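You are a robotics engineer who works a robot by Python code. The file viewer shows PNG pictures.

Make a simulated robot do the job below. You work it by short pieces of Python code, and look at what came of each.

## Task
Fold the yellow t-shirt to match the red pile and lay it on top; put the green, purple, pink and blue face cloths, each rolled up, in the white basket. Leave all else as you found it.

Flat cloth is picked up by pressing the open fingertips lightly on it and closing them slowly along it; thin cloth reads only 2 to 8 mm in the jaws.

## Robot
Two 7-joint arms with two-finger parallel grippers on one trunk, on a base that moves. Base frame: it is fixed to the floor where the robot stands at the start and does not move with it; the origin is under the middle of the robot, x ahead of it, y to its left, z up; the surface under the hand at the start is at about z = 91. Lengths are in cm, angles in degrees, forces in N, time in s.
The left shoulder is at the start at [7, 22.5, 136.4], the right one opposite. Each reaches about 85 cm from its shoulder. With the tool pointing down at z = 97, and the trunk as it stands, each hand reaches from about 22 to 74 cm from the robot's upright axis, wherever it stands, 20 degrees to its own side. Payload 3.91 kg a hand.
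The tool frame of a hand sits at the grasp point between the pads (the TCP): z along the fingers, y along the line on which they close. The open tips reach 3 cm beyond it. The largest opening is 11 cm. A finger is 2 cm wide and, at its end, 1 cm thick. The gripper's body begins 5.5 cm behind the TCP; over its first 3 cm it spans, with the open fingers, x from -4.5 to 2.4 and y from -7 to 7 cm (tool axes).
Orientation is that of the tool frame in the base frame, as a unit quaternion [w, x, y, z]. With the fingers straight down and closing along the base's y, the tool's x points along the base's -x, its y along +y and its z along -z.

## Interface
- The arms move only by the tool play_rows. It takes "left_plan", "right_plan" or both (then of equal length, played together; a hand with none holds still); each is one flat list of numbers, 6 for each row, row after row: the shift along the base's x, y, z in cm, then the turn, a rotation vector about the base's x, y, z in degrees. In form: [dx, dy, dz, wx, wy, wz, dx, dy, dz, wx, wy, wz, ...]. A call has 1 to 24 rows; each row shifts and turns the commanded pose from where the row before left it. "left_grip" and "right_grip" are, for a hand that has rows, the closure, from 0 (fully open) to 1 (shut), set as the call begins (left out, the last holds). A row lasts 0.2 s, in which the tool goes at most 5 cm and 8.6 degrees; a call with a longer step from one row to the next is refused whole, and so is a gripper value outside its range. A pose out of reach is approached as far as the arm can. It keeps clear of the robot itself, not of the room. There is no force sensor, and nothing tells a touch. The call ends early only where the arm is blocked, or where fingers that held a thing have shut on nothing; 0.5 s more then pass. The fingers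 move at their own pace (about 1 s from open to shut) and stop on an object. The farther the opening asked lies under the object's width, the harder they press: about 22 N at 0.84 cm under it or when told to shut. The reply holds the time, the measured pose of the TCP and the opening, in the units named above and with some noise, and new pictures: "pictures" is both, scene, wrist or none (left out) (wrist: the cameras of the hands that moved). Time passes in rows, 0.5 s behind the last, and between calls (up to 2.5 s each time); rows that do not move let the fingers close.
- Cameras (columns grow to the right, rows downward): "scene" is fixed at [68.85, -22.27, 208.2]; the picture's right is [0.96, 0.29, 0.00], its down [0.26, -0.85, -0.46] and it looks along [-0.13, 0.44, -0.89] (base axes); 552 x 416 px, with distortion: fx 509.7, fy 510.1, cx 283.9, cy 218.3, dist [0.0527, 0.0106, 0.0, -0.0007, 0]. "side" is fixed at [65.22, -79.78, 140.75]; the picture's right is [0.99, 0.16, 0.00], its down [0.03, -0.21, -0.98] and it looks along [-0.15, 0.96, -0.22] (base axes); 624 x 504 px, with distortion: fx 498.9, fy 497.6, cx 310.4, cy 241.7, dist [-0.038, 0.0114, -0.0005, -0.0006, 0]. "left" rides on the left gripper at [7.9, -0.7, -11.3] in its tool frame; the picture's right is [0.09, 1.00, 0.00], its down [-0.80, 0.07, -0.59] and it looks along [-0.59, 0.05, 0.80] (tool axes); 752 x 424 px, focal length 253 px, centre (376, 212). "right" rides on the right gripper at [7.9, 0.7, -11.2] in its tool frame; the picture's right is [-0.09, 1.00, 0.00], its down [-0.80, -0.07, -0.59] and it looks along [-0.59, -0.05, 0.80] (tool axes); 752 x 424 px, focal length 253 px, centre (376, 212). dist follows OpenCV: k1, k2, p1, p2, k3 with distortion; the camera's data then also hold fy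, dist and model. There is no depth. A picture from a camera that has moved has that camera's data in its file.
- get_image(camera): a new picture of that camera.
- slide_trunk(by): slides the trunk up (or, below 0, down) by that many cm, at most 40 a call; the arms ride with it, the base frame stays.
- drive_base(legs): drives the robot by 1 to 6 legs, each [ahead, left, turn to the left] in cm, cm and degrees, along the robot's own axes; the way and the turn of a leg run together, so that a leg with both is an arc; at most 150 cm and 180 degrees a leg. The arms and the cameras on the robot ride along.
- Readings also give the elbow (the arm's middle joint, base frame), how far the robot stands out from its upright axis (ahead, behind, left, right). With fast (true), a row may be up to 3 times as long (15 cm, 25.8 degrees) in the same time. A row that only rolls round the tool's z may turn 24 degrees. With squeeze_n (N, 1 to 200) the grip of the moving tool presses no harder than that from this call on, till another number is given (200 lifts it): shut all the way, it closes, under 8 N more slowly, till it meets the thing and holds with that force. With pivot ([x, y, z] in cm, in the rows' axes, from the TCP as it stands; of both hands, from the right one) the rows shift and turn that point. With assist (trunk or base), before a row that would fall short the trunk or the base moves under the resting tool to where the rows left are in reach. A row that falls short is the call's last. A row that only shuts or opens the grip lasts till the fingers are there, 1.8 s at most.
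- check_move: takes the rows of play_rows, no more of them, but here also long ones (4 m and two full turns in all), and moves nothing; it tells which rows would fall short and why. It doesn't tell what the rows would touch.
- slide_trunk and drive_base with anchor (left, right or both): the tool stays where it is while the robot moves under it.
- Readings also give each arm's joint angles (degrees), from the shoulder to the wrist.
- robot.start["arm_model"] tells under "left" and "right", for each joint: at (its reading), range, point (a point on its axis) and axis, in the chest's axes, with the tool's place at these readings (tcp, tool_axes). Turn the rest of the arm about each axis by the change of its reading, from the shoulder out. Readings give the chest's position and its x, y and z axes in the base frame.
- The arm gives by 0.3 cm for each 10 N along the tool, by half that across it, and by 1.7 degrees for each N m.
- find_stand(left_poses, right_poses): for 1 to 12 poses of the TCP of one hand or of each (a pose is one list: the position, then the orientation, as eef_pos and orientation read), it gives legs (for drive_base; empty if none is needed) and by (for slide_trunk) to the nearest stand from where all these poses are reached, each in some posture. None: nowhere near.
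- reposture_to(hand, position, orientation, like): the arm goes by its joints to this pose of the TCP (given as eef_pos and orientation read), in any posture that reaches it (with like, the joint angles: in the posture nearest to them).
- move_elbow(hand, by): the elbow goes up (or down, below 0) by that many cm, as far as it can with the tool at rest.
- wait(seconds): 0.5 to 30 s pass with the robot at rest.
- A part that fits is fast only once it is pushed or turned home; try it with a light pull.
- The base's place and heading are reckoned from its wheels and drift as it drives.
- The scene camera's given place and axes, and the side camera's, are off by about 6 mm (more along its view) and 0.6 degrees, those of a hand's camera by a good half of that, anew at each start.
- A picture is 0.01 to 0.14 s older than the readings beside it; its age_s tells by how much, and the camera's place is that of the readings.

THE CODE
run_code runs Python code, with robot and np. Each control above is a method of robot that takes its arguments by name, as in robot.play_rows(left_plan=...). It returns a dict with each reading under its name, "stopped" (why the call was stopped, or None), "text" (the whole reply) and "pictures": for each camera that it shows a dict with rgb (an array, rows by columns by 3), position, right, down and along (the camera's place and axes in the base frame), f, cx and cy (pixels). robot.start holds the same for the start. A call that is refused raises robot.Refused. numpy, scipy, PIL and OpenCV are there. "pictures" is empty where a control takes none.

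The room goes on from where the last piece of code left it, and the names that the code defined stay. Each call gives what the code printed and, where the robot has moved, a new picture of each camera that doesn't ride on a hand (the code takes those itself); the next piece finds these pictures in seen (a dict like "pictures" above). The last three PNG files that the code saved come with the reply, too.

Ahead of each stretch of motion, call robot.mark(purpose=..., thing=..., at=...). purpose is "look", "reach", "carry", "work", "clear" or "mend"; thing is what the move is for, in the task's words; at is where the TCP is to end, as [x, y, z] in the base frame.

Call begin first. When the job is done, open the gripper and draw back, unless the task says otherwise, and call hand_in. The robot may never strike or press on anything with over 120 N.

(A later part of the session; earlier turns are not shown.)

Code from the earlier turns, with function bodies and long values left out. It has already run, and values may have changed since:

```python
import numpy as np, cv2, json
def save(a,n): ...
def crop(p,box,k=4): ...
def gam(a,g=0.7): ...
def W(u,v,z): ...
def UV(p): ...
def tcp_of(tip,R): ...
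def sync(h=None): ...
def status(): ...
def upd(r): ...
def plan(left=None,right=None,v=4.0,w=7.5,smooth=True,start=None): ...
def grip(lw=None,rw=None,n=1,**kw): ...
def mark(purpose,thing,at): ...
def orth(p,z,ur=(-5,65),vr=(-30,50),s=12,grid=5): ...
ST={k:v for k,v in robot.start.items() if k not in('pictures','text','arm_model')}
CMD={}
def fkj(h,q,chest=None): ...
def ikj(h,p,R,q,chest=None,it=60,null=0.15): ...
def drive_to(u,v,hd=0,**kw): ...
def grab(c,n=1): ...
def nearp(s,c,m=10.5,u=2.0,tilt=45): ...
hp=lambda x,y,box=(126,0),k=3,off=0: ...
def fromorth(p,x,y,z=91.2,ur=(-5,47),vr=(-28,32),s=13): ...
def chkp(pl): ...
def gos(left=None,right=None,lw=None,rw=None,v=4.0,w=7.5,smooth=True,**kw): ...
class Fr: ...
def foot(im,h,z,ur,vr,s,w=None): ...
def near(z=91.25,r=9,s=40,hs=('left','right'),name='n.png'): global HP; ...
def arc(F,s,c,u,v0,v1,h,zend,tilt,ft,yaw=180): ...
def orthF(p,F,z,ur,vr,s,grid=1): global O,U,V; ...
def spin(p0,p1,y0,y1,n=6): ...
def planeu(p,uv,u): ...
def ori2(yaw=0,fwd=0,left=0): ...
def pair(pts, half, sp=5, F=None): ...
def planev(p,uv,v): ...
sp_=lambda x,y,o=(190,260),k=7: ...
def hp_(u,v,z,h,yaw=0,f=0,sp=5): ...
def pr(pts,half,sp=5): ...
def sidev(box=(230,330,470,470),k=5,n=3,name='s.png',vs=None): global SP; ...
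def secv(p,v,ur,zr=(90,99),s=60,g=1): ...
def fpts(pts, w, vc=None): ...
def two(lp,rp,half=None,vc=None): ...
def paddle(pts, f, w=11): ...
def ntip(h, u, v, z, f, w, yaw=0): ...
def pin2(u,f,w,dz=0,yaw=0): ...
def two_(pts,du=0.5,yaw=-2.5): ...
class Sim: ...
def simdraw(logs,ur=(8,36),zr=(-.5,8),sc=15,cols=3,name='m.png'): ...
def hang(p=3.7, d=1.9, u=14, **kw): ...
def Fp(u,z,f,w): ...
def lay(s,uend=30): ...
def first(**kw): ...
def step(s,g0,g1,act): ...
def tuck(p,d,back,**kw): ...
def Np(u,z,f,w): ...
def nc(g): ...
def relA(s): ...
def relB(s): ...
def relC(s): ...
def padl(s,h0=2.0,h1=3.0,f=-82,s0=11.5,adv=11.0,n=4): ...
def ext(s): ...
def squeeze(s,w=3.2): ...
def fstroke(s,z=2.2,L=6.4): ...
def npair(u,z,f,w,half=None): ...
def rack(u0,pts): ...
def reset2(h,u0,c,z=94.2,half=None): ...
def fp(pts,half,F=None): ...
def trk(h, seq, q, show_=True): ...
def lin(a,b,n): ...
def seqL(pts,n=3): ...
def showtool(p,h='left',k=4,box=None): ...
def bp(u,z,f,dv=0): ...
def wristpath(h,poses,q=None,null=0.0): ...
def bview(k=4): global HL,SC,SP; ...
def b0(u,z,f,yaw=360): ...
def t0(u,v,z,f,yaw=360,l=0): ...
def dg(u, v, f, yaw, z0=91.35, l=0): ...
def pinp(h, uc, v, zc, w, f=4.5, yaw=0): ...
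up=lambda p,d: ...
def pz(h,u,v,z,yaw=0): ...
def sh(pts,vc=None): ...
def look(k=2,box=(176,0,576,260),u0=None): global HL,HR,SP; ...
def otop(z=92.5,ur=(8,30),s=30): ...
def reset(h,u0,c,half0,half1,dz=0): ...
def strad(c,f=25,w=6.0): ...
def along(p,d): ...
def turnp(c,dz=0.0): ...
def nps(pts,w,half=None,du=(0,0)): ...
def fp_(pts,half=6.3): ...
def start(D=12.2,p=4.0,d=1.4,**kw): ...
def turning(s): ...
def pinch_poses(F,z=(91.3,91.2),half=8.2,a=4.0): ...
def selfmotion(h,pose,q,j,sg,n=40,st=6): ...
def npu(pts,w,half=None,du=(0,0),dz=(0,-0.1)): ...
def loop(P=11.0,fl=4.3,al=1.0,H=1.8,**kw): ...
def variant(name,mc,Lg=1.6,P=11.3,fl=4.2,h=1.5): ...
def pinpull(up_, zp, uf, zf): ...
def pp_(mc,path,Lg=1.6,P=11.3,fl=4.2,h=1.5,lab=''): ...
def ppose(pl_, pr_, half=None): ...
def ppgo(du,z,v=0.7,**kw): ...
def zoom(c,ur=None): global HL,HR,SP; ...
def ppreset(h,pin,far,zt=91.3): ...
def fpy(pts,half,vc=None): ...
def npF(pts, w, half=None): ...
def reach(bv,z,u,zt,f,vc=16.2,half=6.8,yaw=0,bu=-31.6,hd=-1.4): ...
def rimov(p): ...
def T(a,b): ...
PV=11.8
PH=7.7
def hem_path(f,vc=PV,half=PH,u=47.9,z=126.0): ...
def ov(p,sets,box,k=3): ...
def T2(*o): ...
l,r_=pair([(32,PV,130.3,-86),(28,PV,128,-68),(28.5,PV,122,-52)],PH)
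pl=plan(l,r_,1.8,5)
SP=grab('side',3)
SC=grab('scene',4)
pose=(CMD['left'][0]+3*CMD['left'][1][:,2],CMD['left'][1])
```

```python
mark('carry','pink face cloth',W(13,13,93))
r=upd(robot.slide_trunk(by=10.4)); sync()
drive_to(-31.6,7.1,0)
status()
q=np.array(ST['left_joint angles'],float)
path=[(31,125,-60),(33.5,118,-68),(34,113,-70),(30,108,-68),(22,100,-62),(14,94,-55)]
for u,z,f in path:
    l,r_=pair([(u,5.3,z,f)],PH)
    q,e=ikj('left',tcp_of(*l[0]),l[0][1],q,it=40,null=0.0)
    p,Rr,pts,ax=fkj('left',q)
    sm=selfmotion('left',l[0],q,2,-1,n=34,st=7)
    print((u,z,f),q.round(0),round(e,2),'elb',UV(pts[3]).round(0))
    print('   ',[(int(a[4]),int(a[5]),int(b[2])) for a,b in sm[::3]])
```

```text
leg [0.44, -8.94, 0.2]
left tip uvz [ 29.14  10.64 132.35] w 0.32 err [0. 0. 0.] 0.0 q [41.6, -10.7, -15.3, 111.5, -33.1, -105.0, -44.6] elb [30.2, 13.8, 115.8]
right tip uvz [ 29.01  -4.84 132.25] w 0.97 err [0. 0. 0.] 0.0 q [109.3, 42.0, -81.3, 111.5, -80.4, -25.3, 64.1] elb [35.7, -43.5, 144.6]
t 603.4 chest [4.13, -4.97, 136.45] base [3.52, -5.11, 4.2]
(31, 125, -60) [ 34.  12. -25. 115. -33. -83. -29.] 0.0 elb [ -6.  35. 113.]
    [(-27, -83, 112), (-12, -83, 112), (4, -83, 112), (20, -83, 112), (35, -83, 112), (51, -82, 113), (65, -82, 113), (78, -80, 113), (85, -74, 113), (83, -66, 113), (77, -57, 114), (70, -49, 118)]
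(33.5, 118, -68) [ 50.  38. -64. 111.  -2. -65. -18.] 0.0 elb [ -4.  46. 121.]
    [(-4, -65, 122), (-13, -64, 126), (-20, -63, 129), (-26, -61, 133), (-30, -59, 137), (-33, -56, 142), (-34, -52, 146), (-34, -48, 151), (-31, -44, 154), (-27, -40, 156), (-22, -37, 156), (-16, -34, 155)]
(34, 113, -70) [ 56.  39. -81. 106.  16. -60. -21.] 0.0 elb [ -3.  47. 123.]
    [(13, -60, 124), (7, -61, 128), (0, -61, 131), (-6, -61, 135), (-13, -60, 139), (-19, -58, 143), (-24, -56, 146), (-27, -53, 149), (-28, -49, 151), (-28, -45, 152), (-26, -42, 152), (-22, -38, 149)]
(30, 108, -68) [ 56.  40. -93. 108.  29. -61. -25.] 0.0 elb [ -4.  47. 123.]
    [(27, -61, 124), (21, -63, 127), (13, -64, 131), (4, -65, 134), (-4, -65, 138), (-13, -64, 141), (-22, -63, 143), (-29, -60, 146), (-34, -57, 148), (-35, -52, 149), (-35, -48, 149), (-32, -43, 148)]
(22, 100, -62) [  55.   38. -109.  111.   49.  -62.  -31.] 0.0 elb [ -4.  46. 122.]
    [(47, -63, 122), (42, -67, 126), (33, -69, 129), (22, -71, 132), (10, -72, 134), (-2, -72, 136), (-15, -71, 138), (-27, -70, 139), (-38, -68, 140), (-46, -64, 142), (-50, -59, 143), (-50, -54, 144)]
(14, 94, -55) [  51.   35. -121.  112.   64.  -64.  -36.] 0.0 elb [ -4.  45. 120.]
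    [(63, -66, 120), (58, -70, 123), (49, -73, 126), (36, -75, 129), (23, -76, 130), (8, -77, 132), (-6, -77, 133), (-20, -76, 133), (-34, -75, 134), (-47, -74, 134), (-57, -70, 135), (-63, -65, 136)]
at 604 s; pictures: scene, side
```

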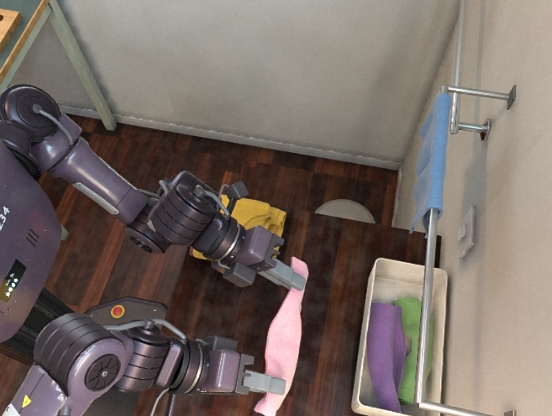

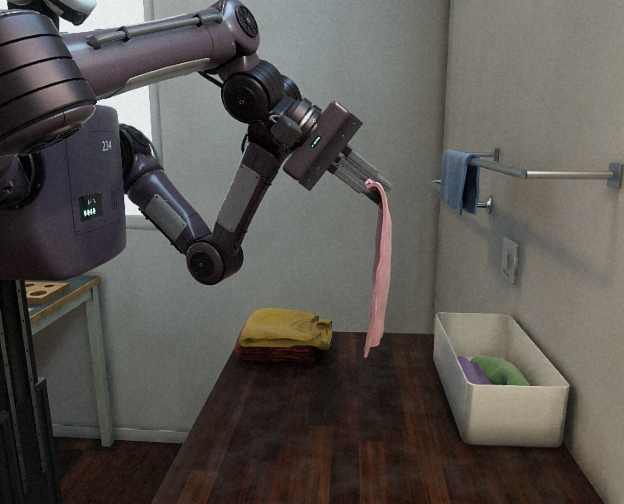

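```python
VC=5.3
pts=[(33.5,124,-62,1),(36.3,116,-68,2.5),(35.3,111.8,-68,3.5),(31,107,-67,4),(24,100.3,-63,4.5),(18,95.3,-60,4.5),(15.3,92.9,-58,4.5)]
l,r_=fpy(pts,PH,VC)
pl=plan(l,r_,2.2,5); print(chkp(pl),len(pl['left']))
l1,r1=l[:2],r_[:2]
gos(l1,r1,v=2.2,w=5)
status()
SP=grab('side',1)
```

```text
True 24
left tip uvz [ 35.88  13.17 115.9 ] w 0.32 err [-0.09  0.17 -0.1 ] 0.1 q [52.9, 35.1, -69.3, 104.9, 5.1, -64.5, -20.4] elb [28.4, 35.6, 121.7]
right tip uvz [ 36.7   -2.11 115.95] w 0.99 err [ 0.05  0.29 -0.05] 0.1 q [94.3, 41.4, -111.1, 105.7, -14.8, -50.9, 27.9] elb [37.31, -43.1, 137.6]
t 610.0 chest [4.16, -4.6, 136.52] base [3.53, -5.08, 4.3]
at 611 s; pictures: scene, side
```

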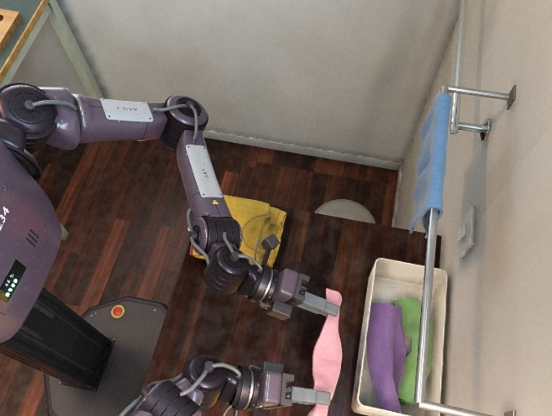

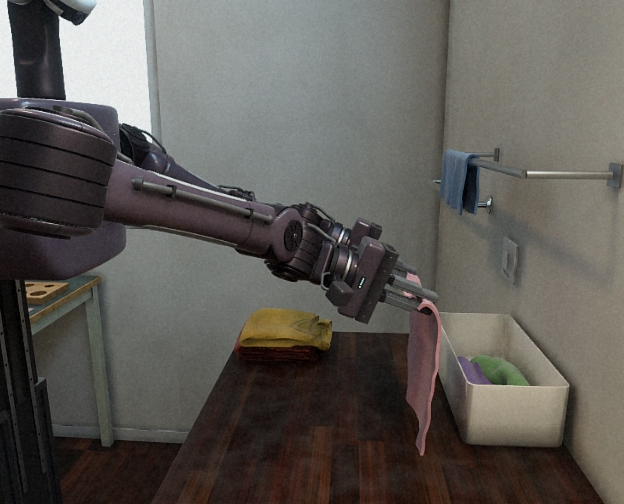

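```python
pts=[(35.3,113.6,-68,3.3),(31.5,110.8,-67,4),(26.5,105.2,-65,4.3),(21,99.3,-62,4.5),(17.3,95.2,-60,4.5),(15.3,92.8,-58,4.5)]
l,r_=fpy(pts,PH,VC)
gos(l,r_,v=2.0,w=5)
status()
HL=grab('left',2); HR=grab('right',2); SP=grab('side',3); SC=grab('scene',3)
save(np.hstack([gam(crop(HL,(176,0,576,260),2),.8),gam(crop(HR,(176,0,576,260),2),.8)]),'h.png')
save(orth(SC,91.5,(6,44),(-12,24),22),'b.png'); save(secv(SP,VC-12,(8,42),(89,99),35),'a.png')
```

```text
left tip uvz [14.71 13.17 92.73] w 0.32 err [-0.01  0.19 -0.08] 0.3 q [63.5, 20.7, -139.9, 104.5, 74.2, -76.3, -24.4] elb [32.8, 29.6, 122.4]
right tip uvz [15.97 -2.13 92.78] w 0.99 err [ 0.05  0.26 -0.01] 0.2 q [55.5, 41.0, -125.0, 110.4, 54.2, -54.4, -26.3] elb [32.5, -43.5, 122.1]
t 615.6 chest [3.99, -4.64, 136.45] base [3.53, -5.08, 4.3]
at 616 s; pictures: scene, side, h.png, b.png, a.png
```

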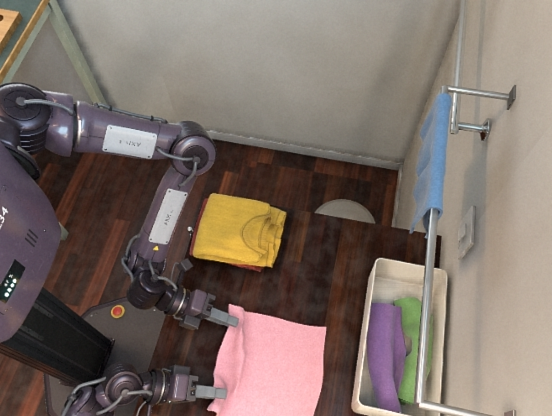

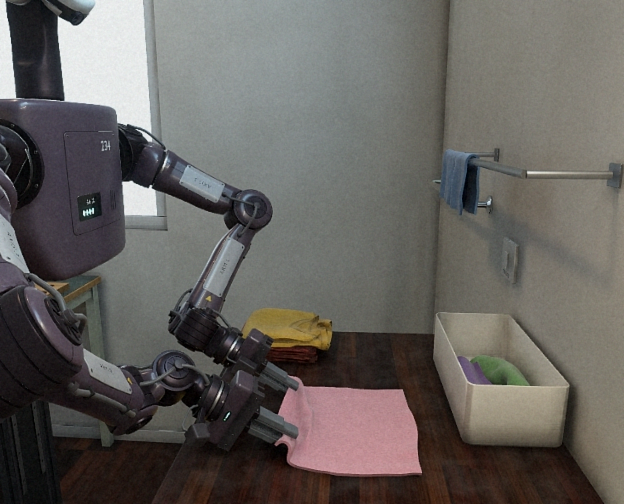

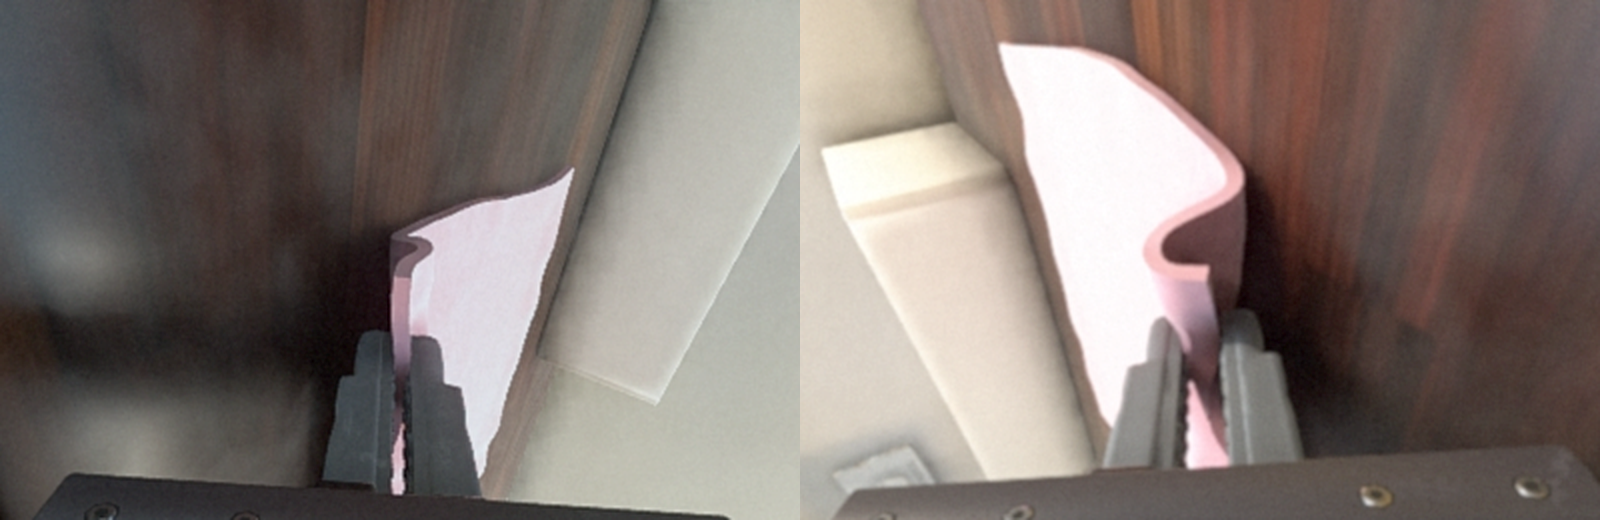

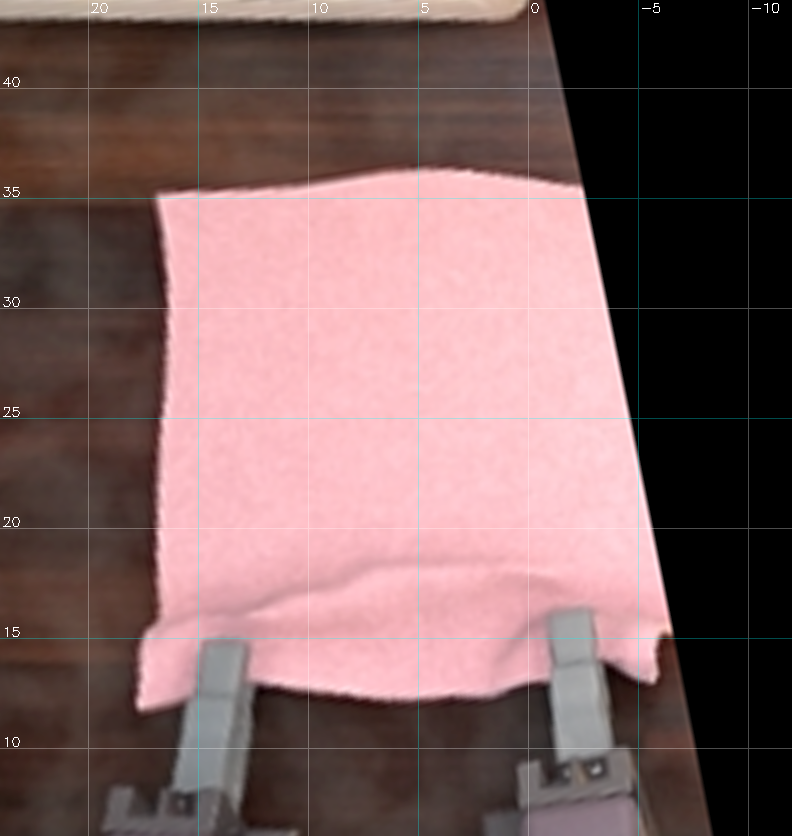

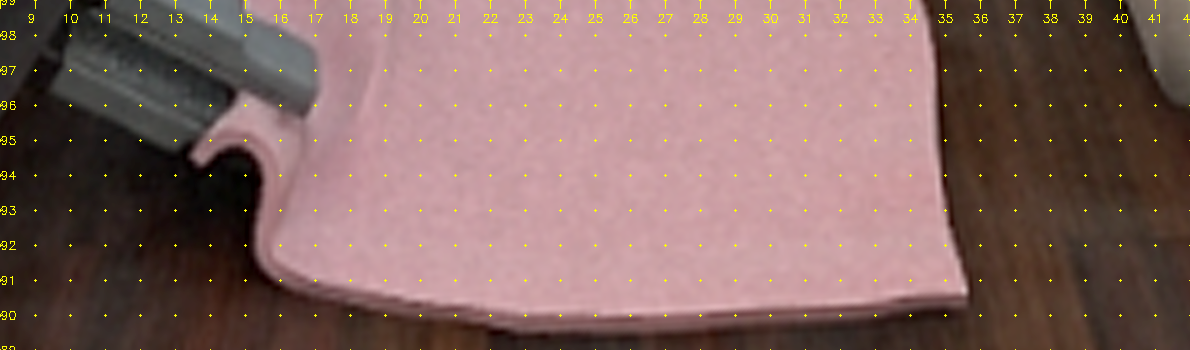

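```python
l,r_=fpy([(13.3,92.6,-52,4.5)],PH,VC)
l2,r2=fpy([(13.0,93.4,-46,4.5),(11.2,93.3,-34,4),(9.6,93.3,-22,3),(9.8,95.5,-10,2)],PH,VC)
l3,r3=pinch_poses(Fr(10.5,VC,0))
pl=plan(l+l2+[up(l3,3),l3],r_+r2+[up(r3,3),r3],1.5,6); print(chkp(pl))
gos(l,r_,v=1.2,w=5)
mark('clear','pink face cloth',l2[-1][0])
gos(l2,r2,lw=3.0,rw=3.0,v=1.2,w=6,squeeze_n=200)
status()
HL=grab('left',2); HR=grab('right',2); SP=grab('side',3); SC=grab('scene',3)
save(np.hstack([gam(crop(HL,(176,0,576,260),2),.8),gam(crop(HR,(176,0,576,260),2),.8)]),'h.png')
save(np.hstack([orth(SC,91.5,(4,40),(-12,24),22),orth(HL,91.45,(4,40),(4,24),22),orth(HR,91.45,(4,40),(-14,6),22)]),'b.png'); save(secv(SP,VC-13,(6,40),(89,99),35),'a.png')
```

```text
True
left tip uvz [ 9.3  13.2  95.44] w 3.02 err [-0.26  0.2  -0.06] 0.5 q [-8.1, -0.8, -20.7, 117.6, -16.6, -99.1, -51.9] elb [6.5, 17.0, 106.5]
right tip uvz [10.08 -2.17 95.5 ] w 2.99 err [ 0.    0.23 -0.  ] 0.2 q [56.5, 38.2, -75.0, 111.4, -83.3, -33.6, 62.6] elb [34.4, -41.9, 123.2]
t 619.5 chest [3.94, -4.65, 136.44] base [3.53, -5.07, 4.3]
at 619 s; pictures: scene, side, h.png, b.png, a.png
```

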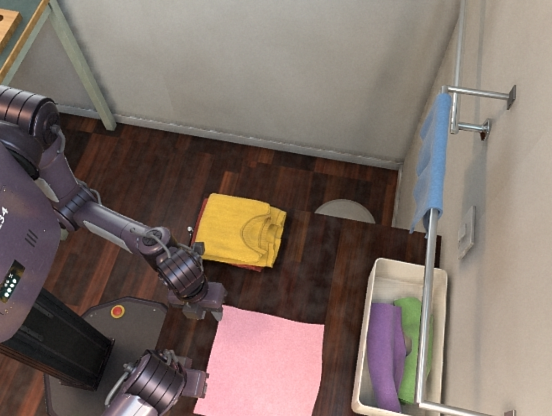

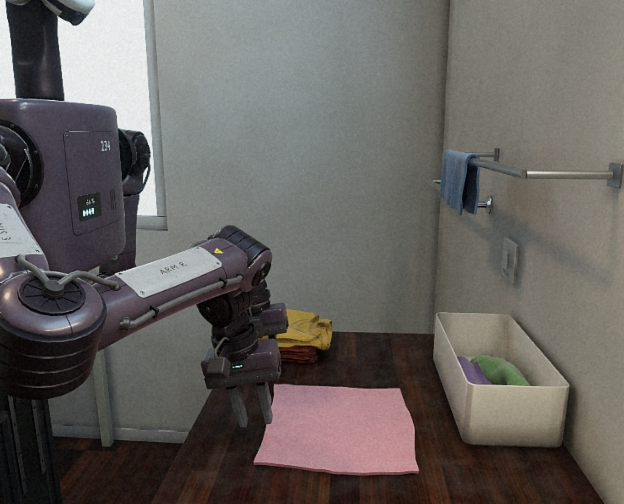

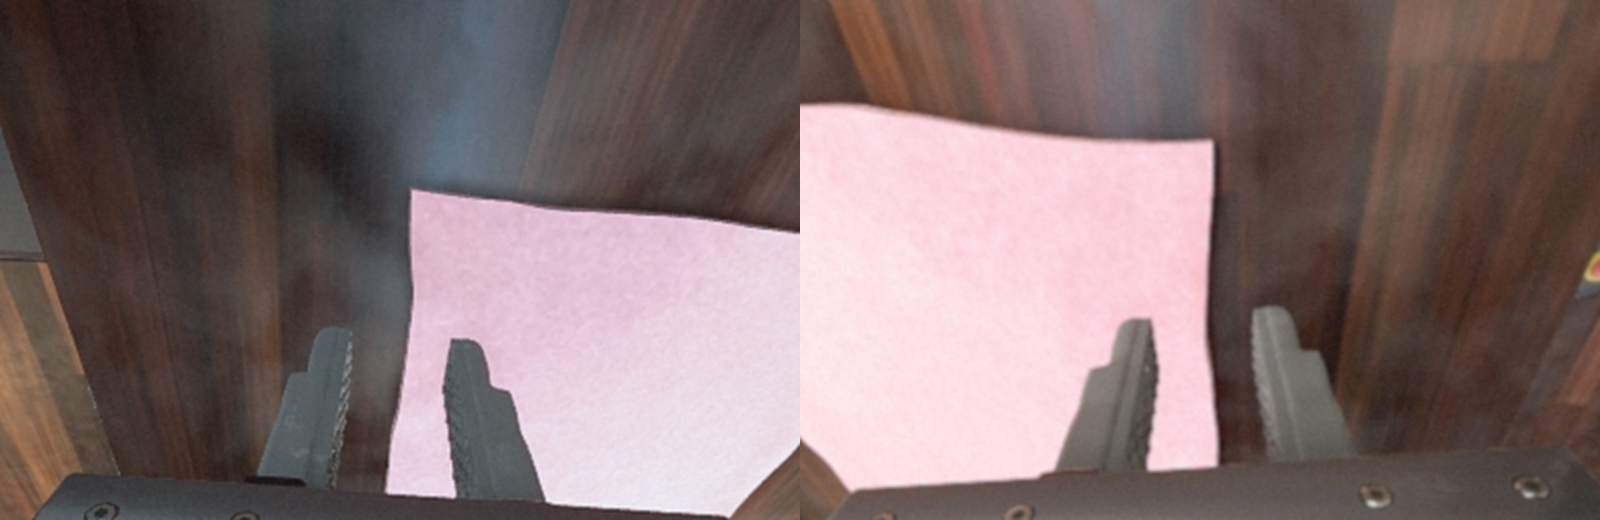

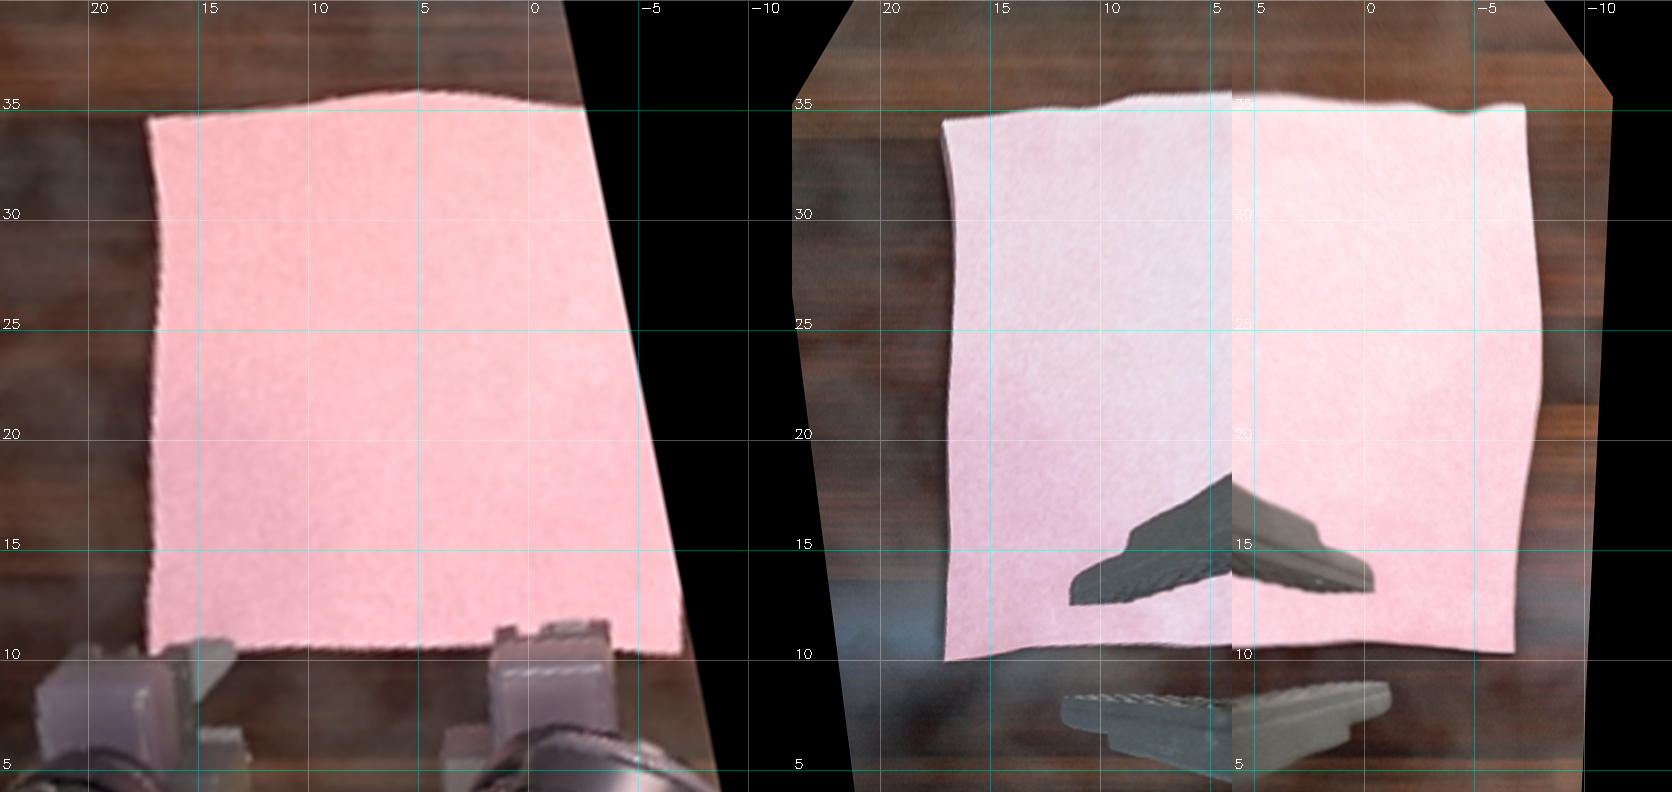

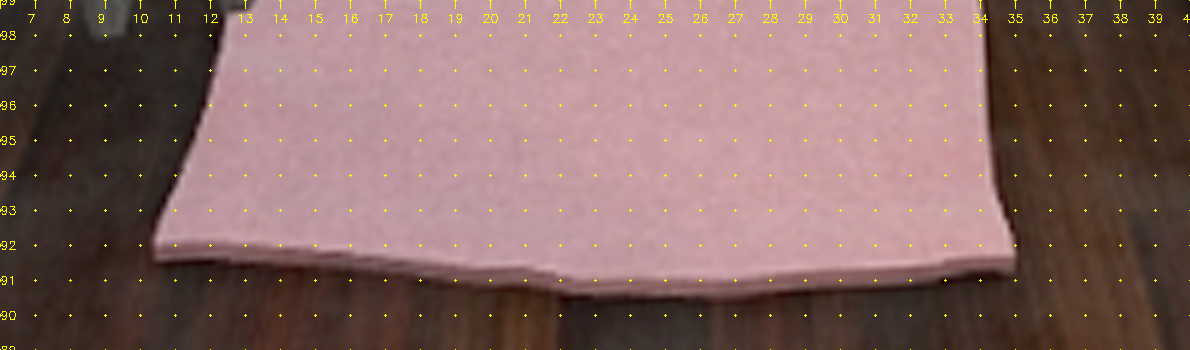

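```python
q0=np.array(ST['left_joint angles'],float)
for u,z,f in ((14.5,94,-20),(14.5,94,-30),(14.5,94,-38),(18,94,-30),(14.5,94,-46)):
    l,r_=pair([(u,5.05,z,f)],8.2)
    q=q0.copy()
    for a in np.linspace(0,1,6)[1:]:
        li,_=pair([(9.5+(u-9.5)*a,5.05,95.5+(z-95.5)*a,-10+(f+10)*a)],8.2)
        q,e=ikj('left',tcp_of(*li[0]),li[0][1],q,it=30,null=0.0)
    sm=selfmotion('left',l[0],q,2,-1,n=36,st=7)
    print((u,z,f),q.round(0),round(e,2))
    print('   ',[(int(a[4]),int(a[5]),int(b[2])) for a,b in sm[::3]])
```

```text
(14.5, 94, -20) [ -3.   6. -24. 112. -17. -86. -49.] 0.0
    [(-11, -86, 106), (5, -86, 106), (21, -86, 106), (37, -86, 106), (53, -86, 106), (68, -86, 106), (83, -85, 106), (93, -82, 107), (92, -73, 107), (87, -63, 109), (80, -54, 113), (73, -45, 117)]
(14.5, 94, -30) [  1.  24. -38. 115. -10. -75. -36.] 0.0
    [(-5, -75, 108), (8, -75, 107), (22, -74, 107), (36, -73, 106), (47, -71, 106), (55, -67, 106), (58, -61, 108), (57, -55, 110), (54, -48, 114), (48, -42, 119), (41, -37, 125), (36, -34, 129)]
(14.5, 94, -38) [ 15.  38. -61. 117.   5. -69. -28.] 0.0
    [(1, -68, 113), (-9, -68, 115), (-19, -67, 117), (-27, -66, 119), (-34, -64, 122), (-39, -61, 125), (-41, -58, 129), (-42, -54, 133), (-40, -50, 137), (-37, -45, 141), (-32, -41, 144), (-26, -38, 146)]
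(18, 94, -30) [  4.  18. -33. 110. -12. -75. -41.] 0.0
    [(-16, -74, 107), (-29, -73, 108), (-41, -71, 109), (-50, -68, 111), (-55, -63, 114), (-57, -58, 117), (-56, -53, 121), (-54, -48, 125), (-50, -43, 130), (-46, -38, 134), (-40, -33, 138), (-32, -29, 143)]
(14.5, 94, -46) [ 34.  42. -91. 116.  31. -66. -29.] 0.0
    [(28, -66, 117), (19, -67, 120), (10, -68, 123), (0, -68, 125), (-11, -68, 127), (-21, -67, 130), (-30, -65, 132), (-37, -62, 135), (-41, -59, 138), (-42, -54, 141), (-40, -49, 143), (-36, -45, 144)]
at 619 s; pictures: none, as the robot has not moved
```

```python
VC=5.05
F=Fr(10.65,VC,0)
pL_,pR_=pinch_poses(F)
mark('reach','pink face cloth',pL_[0])
l,_=pair([(16.5,VC,95.3,-34)],8.2)
gos(l,[up(pR_,2.5)],lw=4.4,rw=4.4,v=2.5,w=7)
r=upd(robot.move_elbow(hand='left',by=17)); print(r['text'][:300]); 
kr=CMD['right']; sync(); CMD['right']=kr
status()
```

```text
t: 623.8
left_eef_pos: [48.63, 5.54, 97.65]
left_orientation: [0.23, 0.657, 0.693, 0.186]
left_gripper_width: 4.43
left_joint angles: [68.1, 37.1, -98.8, 113.2, -52.2, -54.5, 57.2]
left_elbow: [30.7, 36.6, 126.8]
right_eef_pos: [49.98, -11.24, 96.71]
right_orientation: [-0.033, 0.733, -0.678, -0.03]
left tip uvz [16.33 13.47 95.18] w 4.43 err [0. 0. 0.] 0.0 q [68.1, 37.1, -98.8, 113.2, -52.2, -54.5, 57.2] elb [30.7, 36.6, 126.8]
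right tip uvz [14.71 -2.84 93.72] w 4.37 err [0.03 0.31 0.02] 0.1 q [70.4, 33.3, -88.8, 93.9, -76.4, -14.9, 57.6] elb [37.9, -39.4, 127.7]
t 623.8 chest [4.1, -4.58, 136.42] base [3.53, -5.08, 4.3]
at 624 s; pictures: scene, side
```

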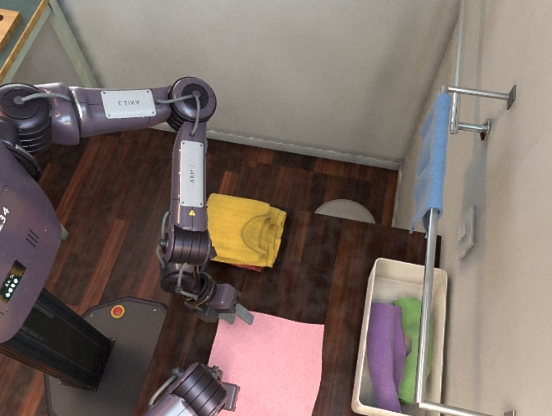

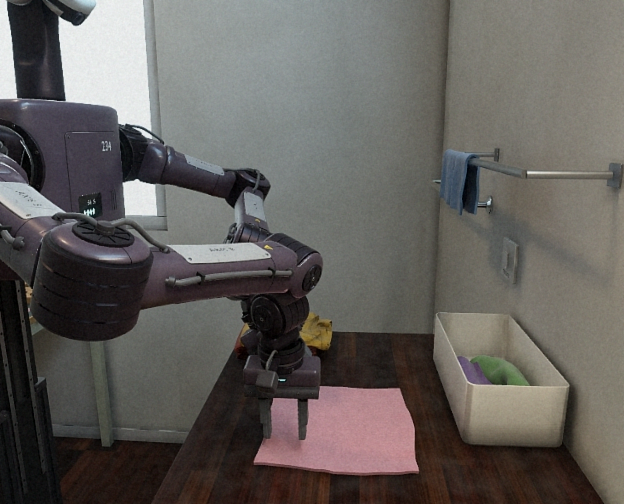

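```python
sync()
gos([up(pL_,2.2),up(pL_,0.8)],[up(pR_,1.6),up(pR_,0.8)],v=1.5,w=7.5)
gos([pL_],[pR_],v=0.4,w=5)
status()
grip(0,0,squeeze_n=7)
status()
look(u0=(6,26))
```

```text
left tip uvz [14.71 13.24 91.53] w 4.43 err [ 0.05 -0.01  0.23] 0.2 q [73.5, 26.2, -97.1, 89.5, -70.4, -13.1, 61.3] elb [34.4, 31.8, 128.4]
right tip uvz [14.69 -3.17 91.42] w 4.39 err [ 0.04 -0.03  0.22] 0.1 q [73.6, 32.8, -97.4, 92.5, -69.3, -12.4, 57.3] elb [38.4, -39.1, 128.8]
t 627.2 chest [4.06, -4.6, 136.49] base [3.53, -5.08, 4.2]
left tip uvz [14.72 13.25 91.51] w 0.59 err [0.08 0.   0.21] 0.2 q [73.4, 26.1, -96.9, 89.1, -70.6, -12.8, 61.1] elb [34.4, 31.7, 128.3]
right tip uvz [14.72 -3.17 91.41] w 1.03 err [ 0.06 -0.02  0.21] 0.4 q [73.5, 32.6, -97.3, 92.4, -69.4, -12.6, 56.9] elb [38.4, -39.1, 128.8]
t 630.9 chest [4.03, -4.62, 136.47] base [3.53, -5.08, 4.2]
at 631 s; pictures: scene, side, h.png, a.png
```

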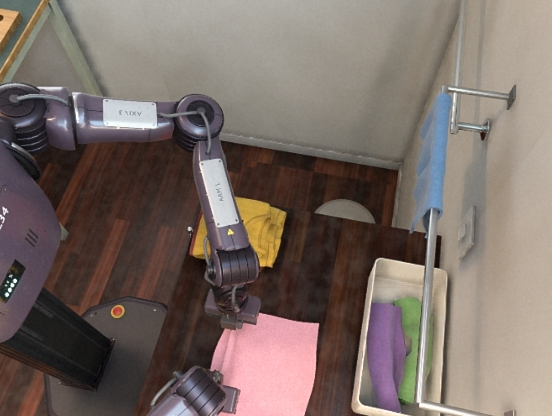

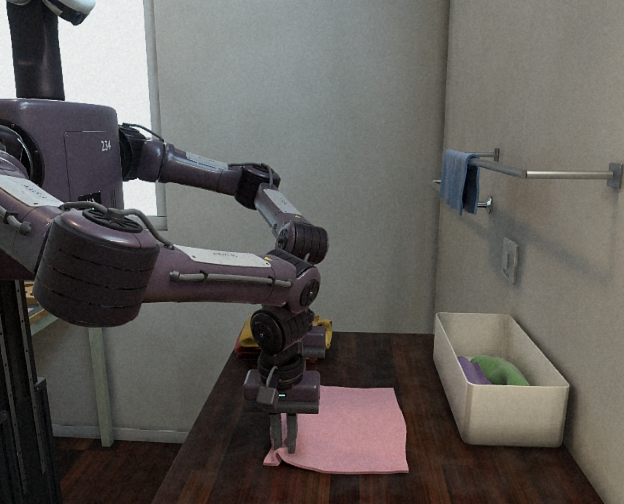

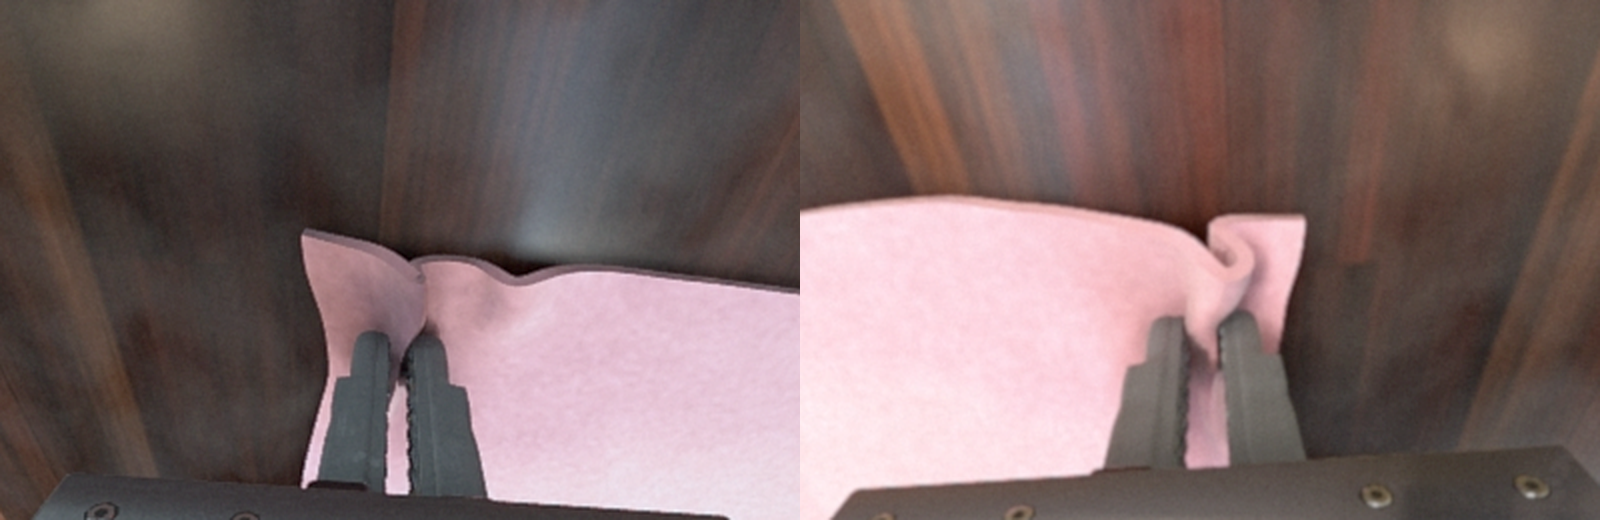

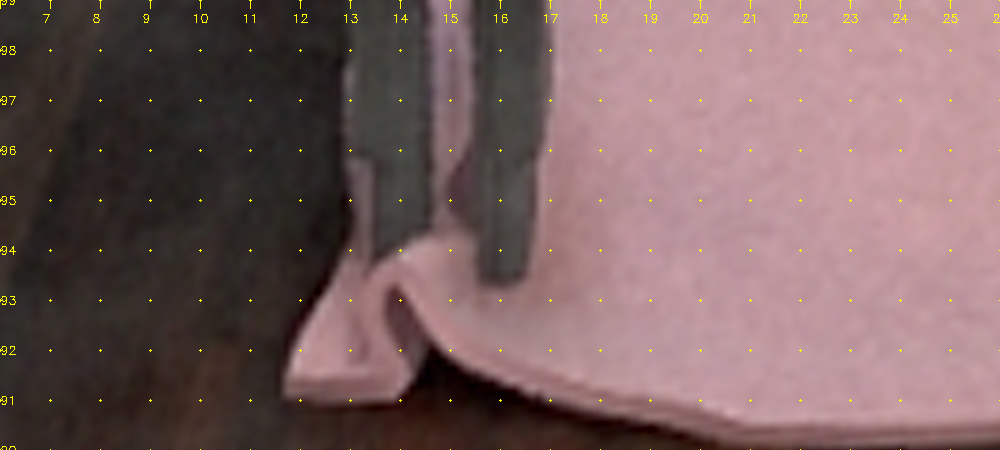

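```python
SH=-4.5
mark('work','pink face cloth',W(24,VC+8.4,93))
l,r_=pair([(14.8,VC,98,-3),(12.5,VC,105,-6),(9,VC,110.8,-5)],8.45)
gos(l,r_,v=2.2,w=5)
status()
HL=grab('left',2); HR=grab('right',2); SP=grab('side',2)
save(np.hstack([gam(crop(HL,(226,0,526,260),3),.8),gam(crop(HR,(226,0,526,260),3),.8)]),'h.png')
save(secv(SP,VC-12,(2,24),(89,115),30),'a.png')
```

```text
left tip uvz [  9.14  13.53 110.88] w 0.54 err [0.14 0.05 0.08] 0.2 q [113.0, 31.8, -106.8, 121.6, -70.8, 9.0, 89.7] elb [32.3, 34.4, 146.3]
right tip uvz [  8.98  -3.44 110.81] w 0.59 err [-0.03 -0.03  0.01] 0.5 q [114.8, 39.2, -109.3, 125.1, -71.1, 8.7, 84.5] elb [35.9, -42.3, 146.1]
t 634.2 chest [4.06, -4.61, 136.42] base [3.53, -5.08, 4.3]
at 635 s; pictures: scene, side, h.png, a.png
```

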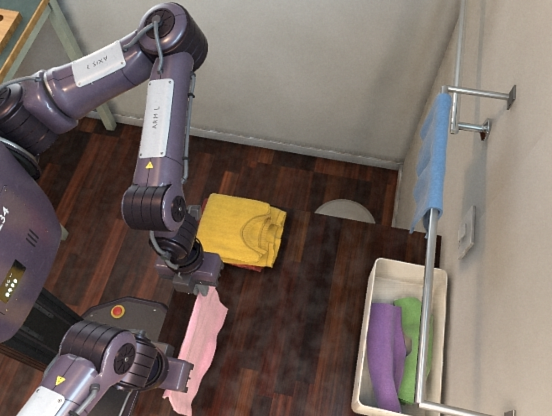

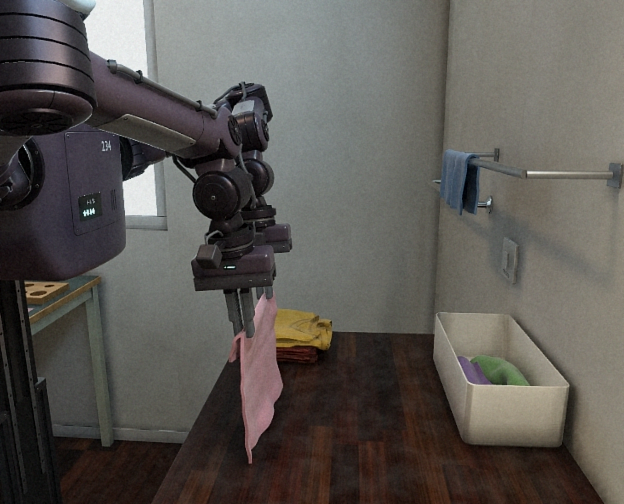

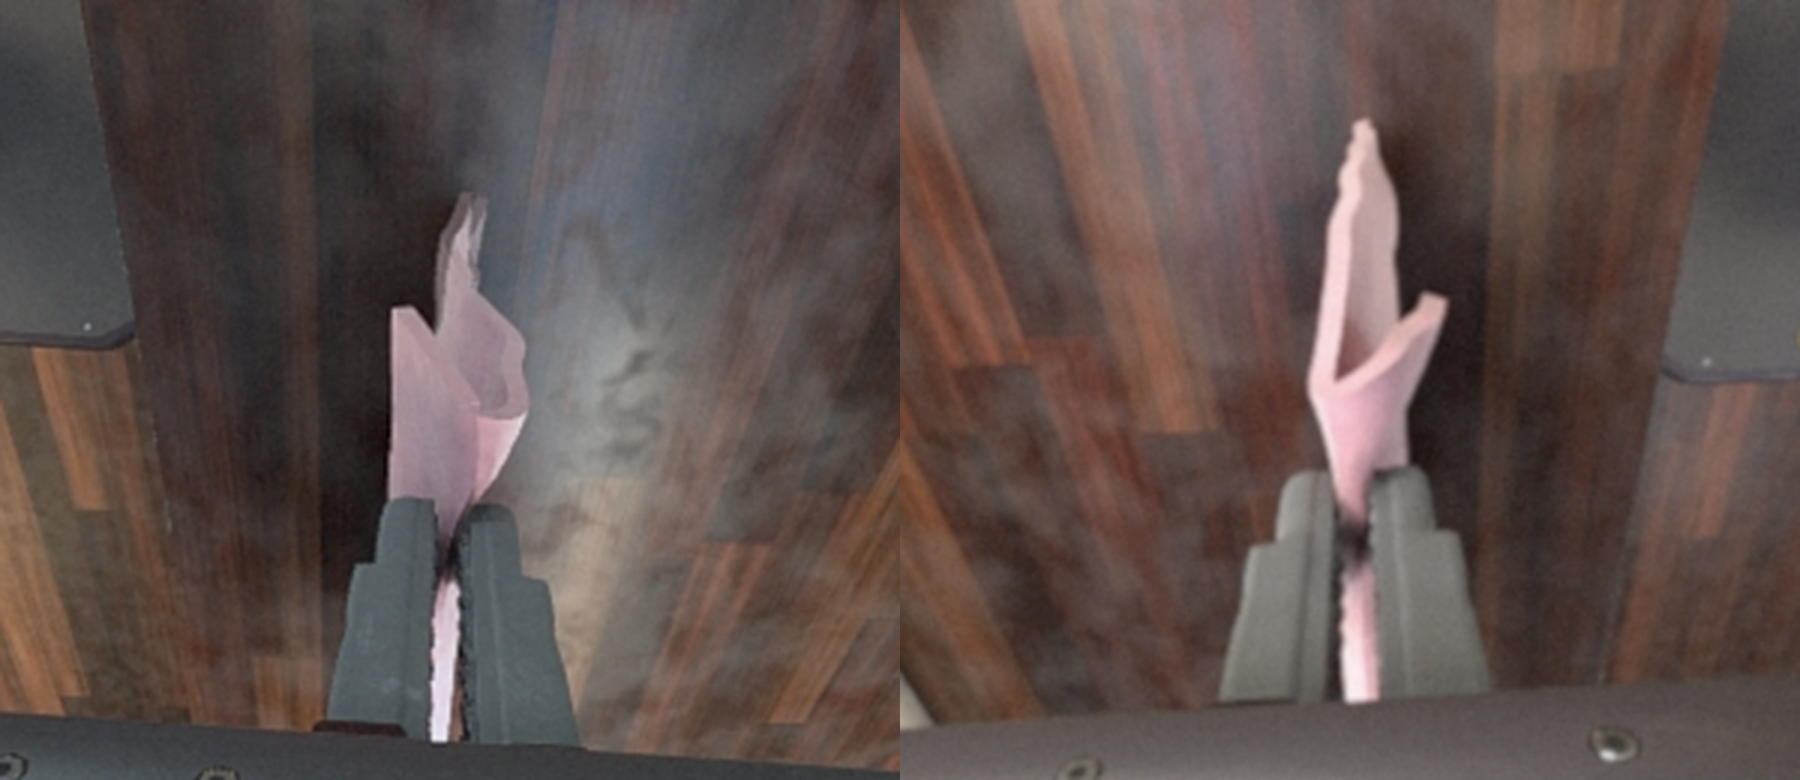

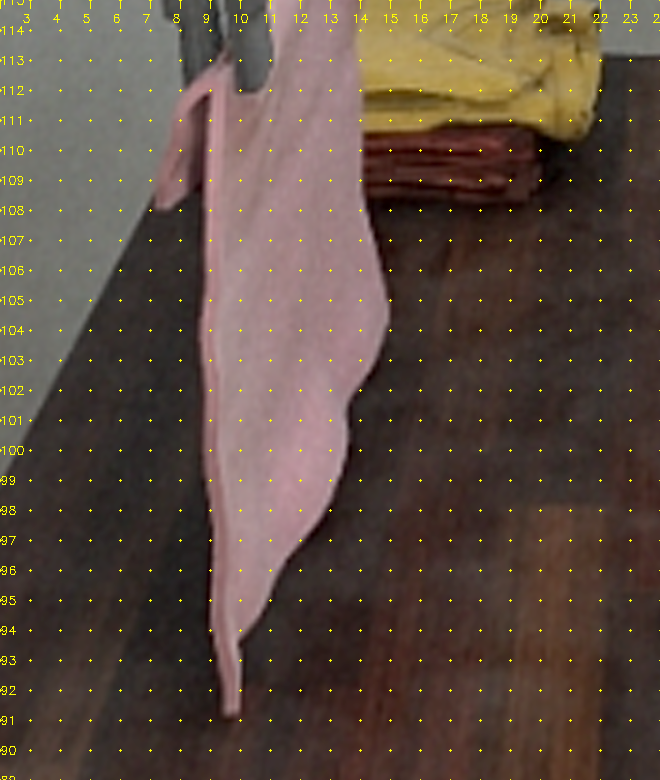

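```python
l,r_=pair(sh([(16.2,110.2,-3),(22,105,-5),(26.6,100,-20)]),8.45)
gos(l,r_,v=2.0,w=5)
status()
HL=grab('left',2); HR=grab('right',2); SP=grab('side',2)
save(np.hstack([gam(crop(HL,(176,0,576,260),2),.8),gam(crop(HR,(176,0,576,260),2),.8)]),'h.png')
save(secv(SP,VC-12,(6,30),(89,104),40),'a.png'); otop(91.45,(4,30))
```

```text
left tip uvz [ 22.27  13.5  100.09] w 0.52 err [0.17 0.02 0.09] 0.0 q [100.3, 24.9, -118.9, 100.9, -53.8, -13.5, 73.1] elb [35.6, 31.4, 140.5]
right tip uvz [22.14 -3.42 99.97] w 0.58 err [ 0.05 -0.   -0.03] 0.3 q [100.8, 31.6, -120.1, 103.7, -52.7, -13.8, 68.1] elb [39.4, -38.8, 140.4]
t 638.4 chest [4.17, -4.59, 136.4] base [3.53, -5.08, 4.3]
at 639 s; pictures: scene, side, h.png, a.png, b.png
```

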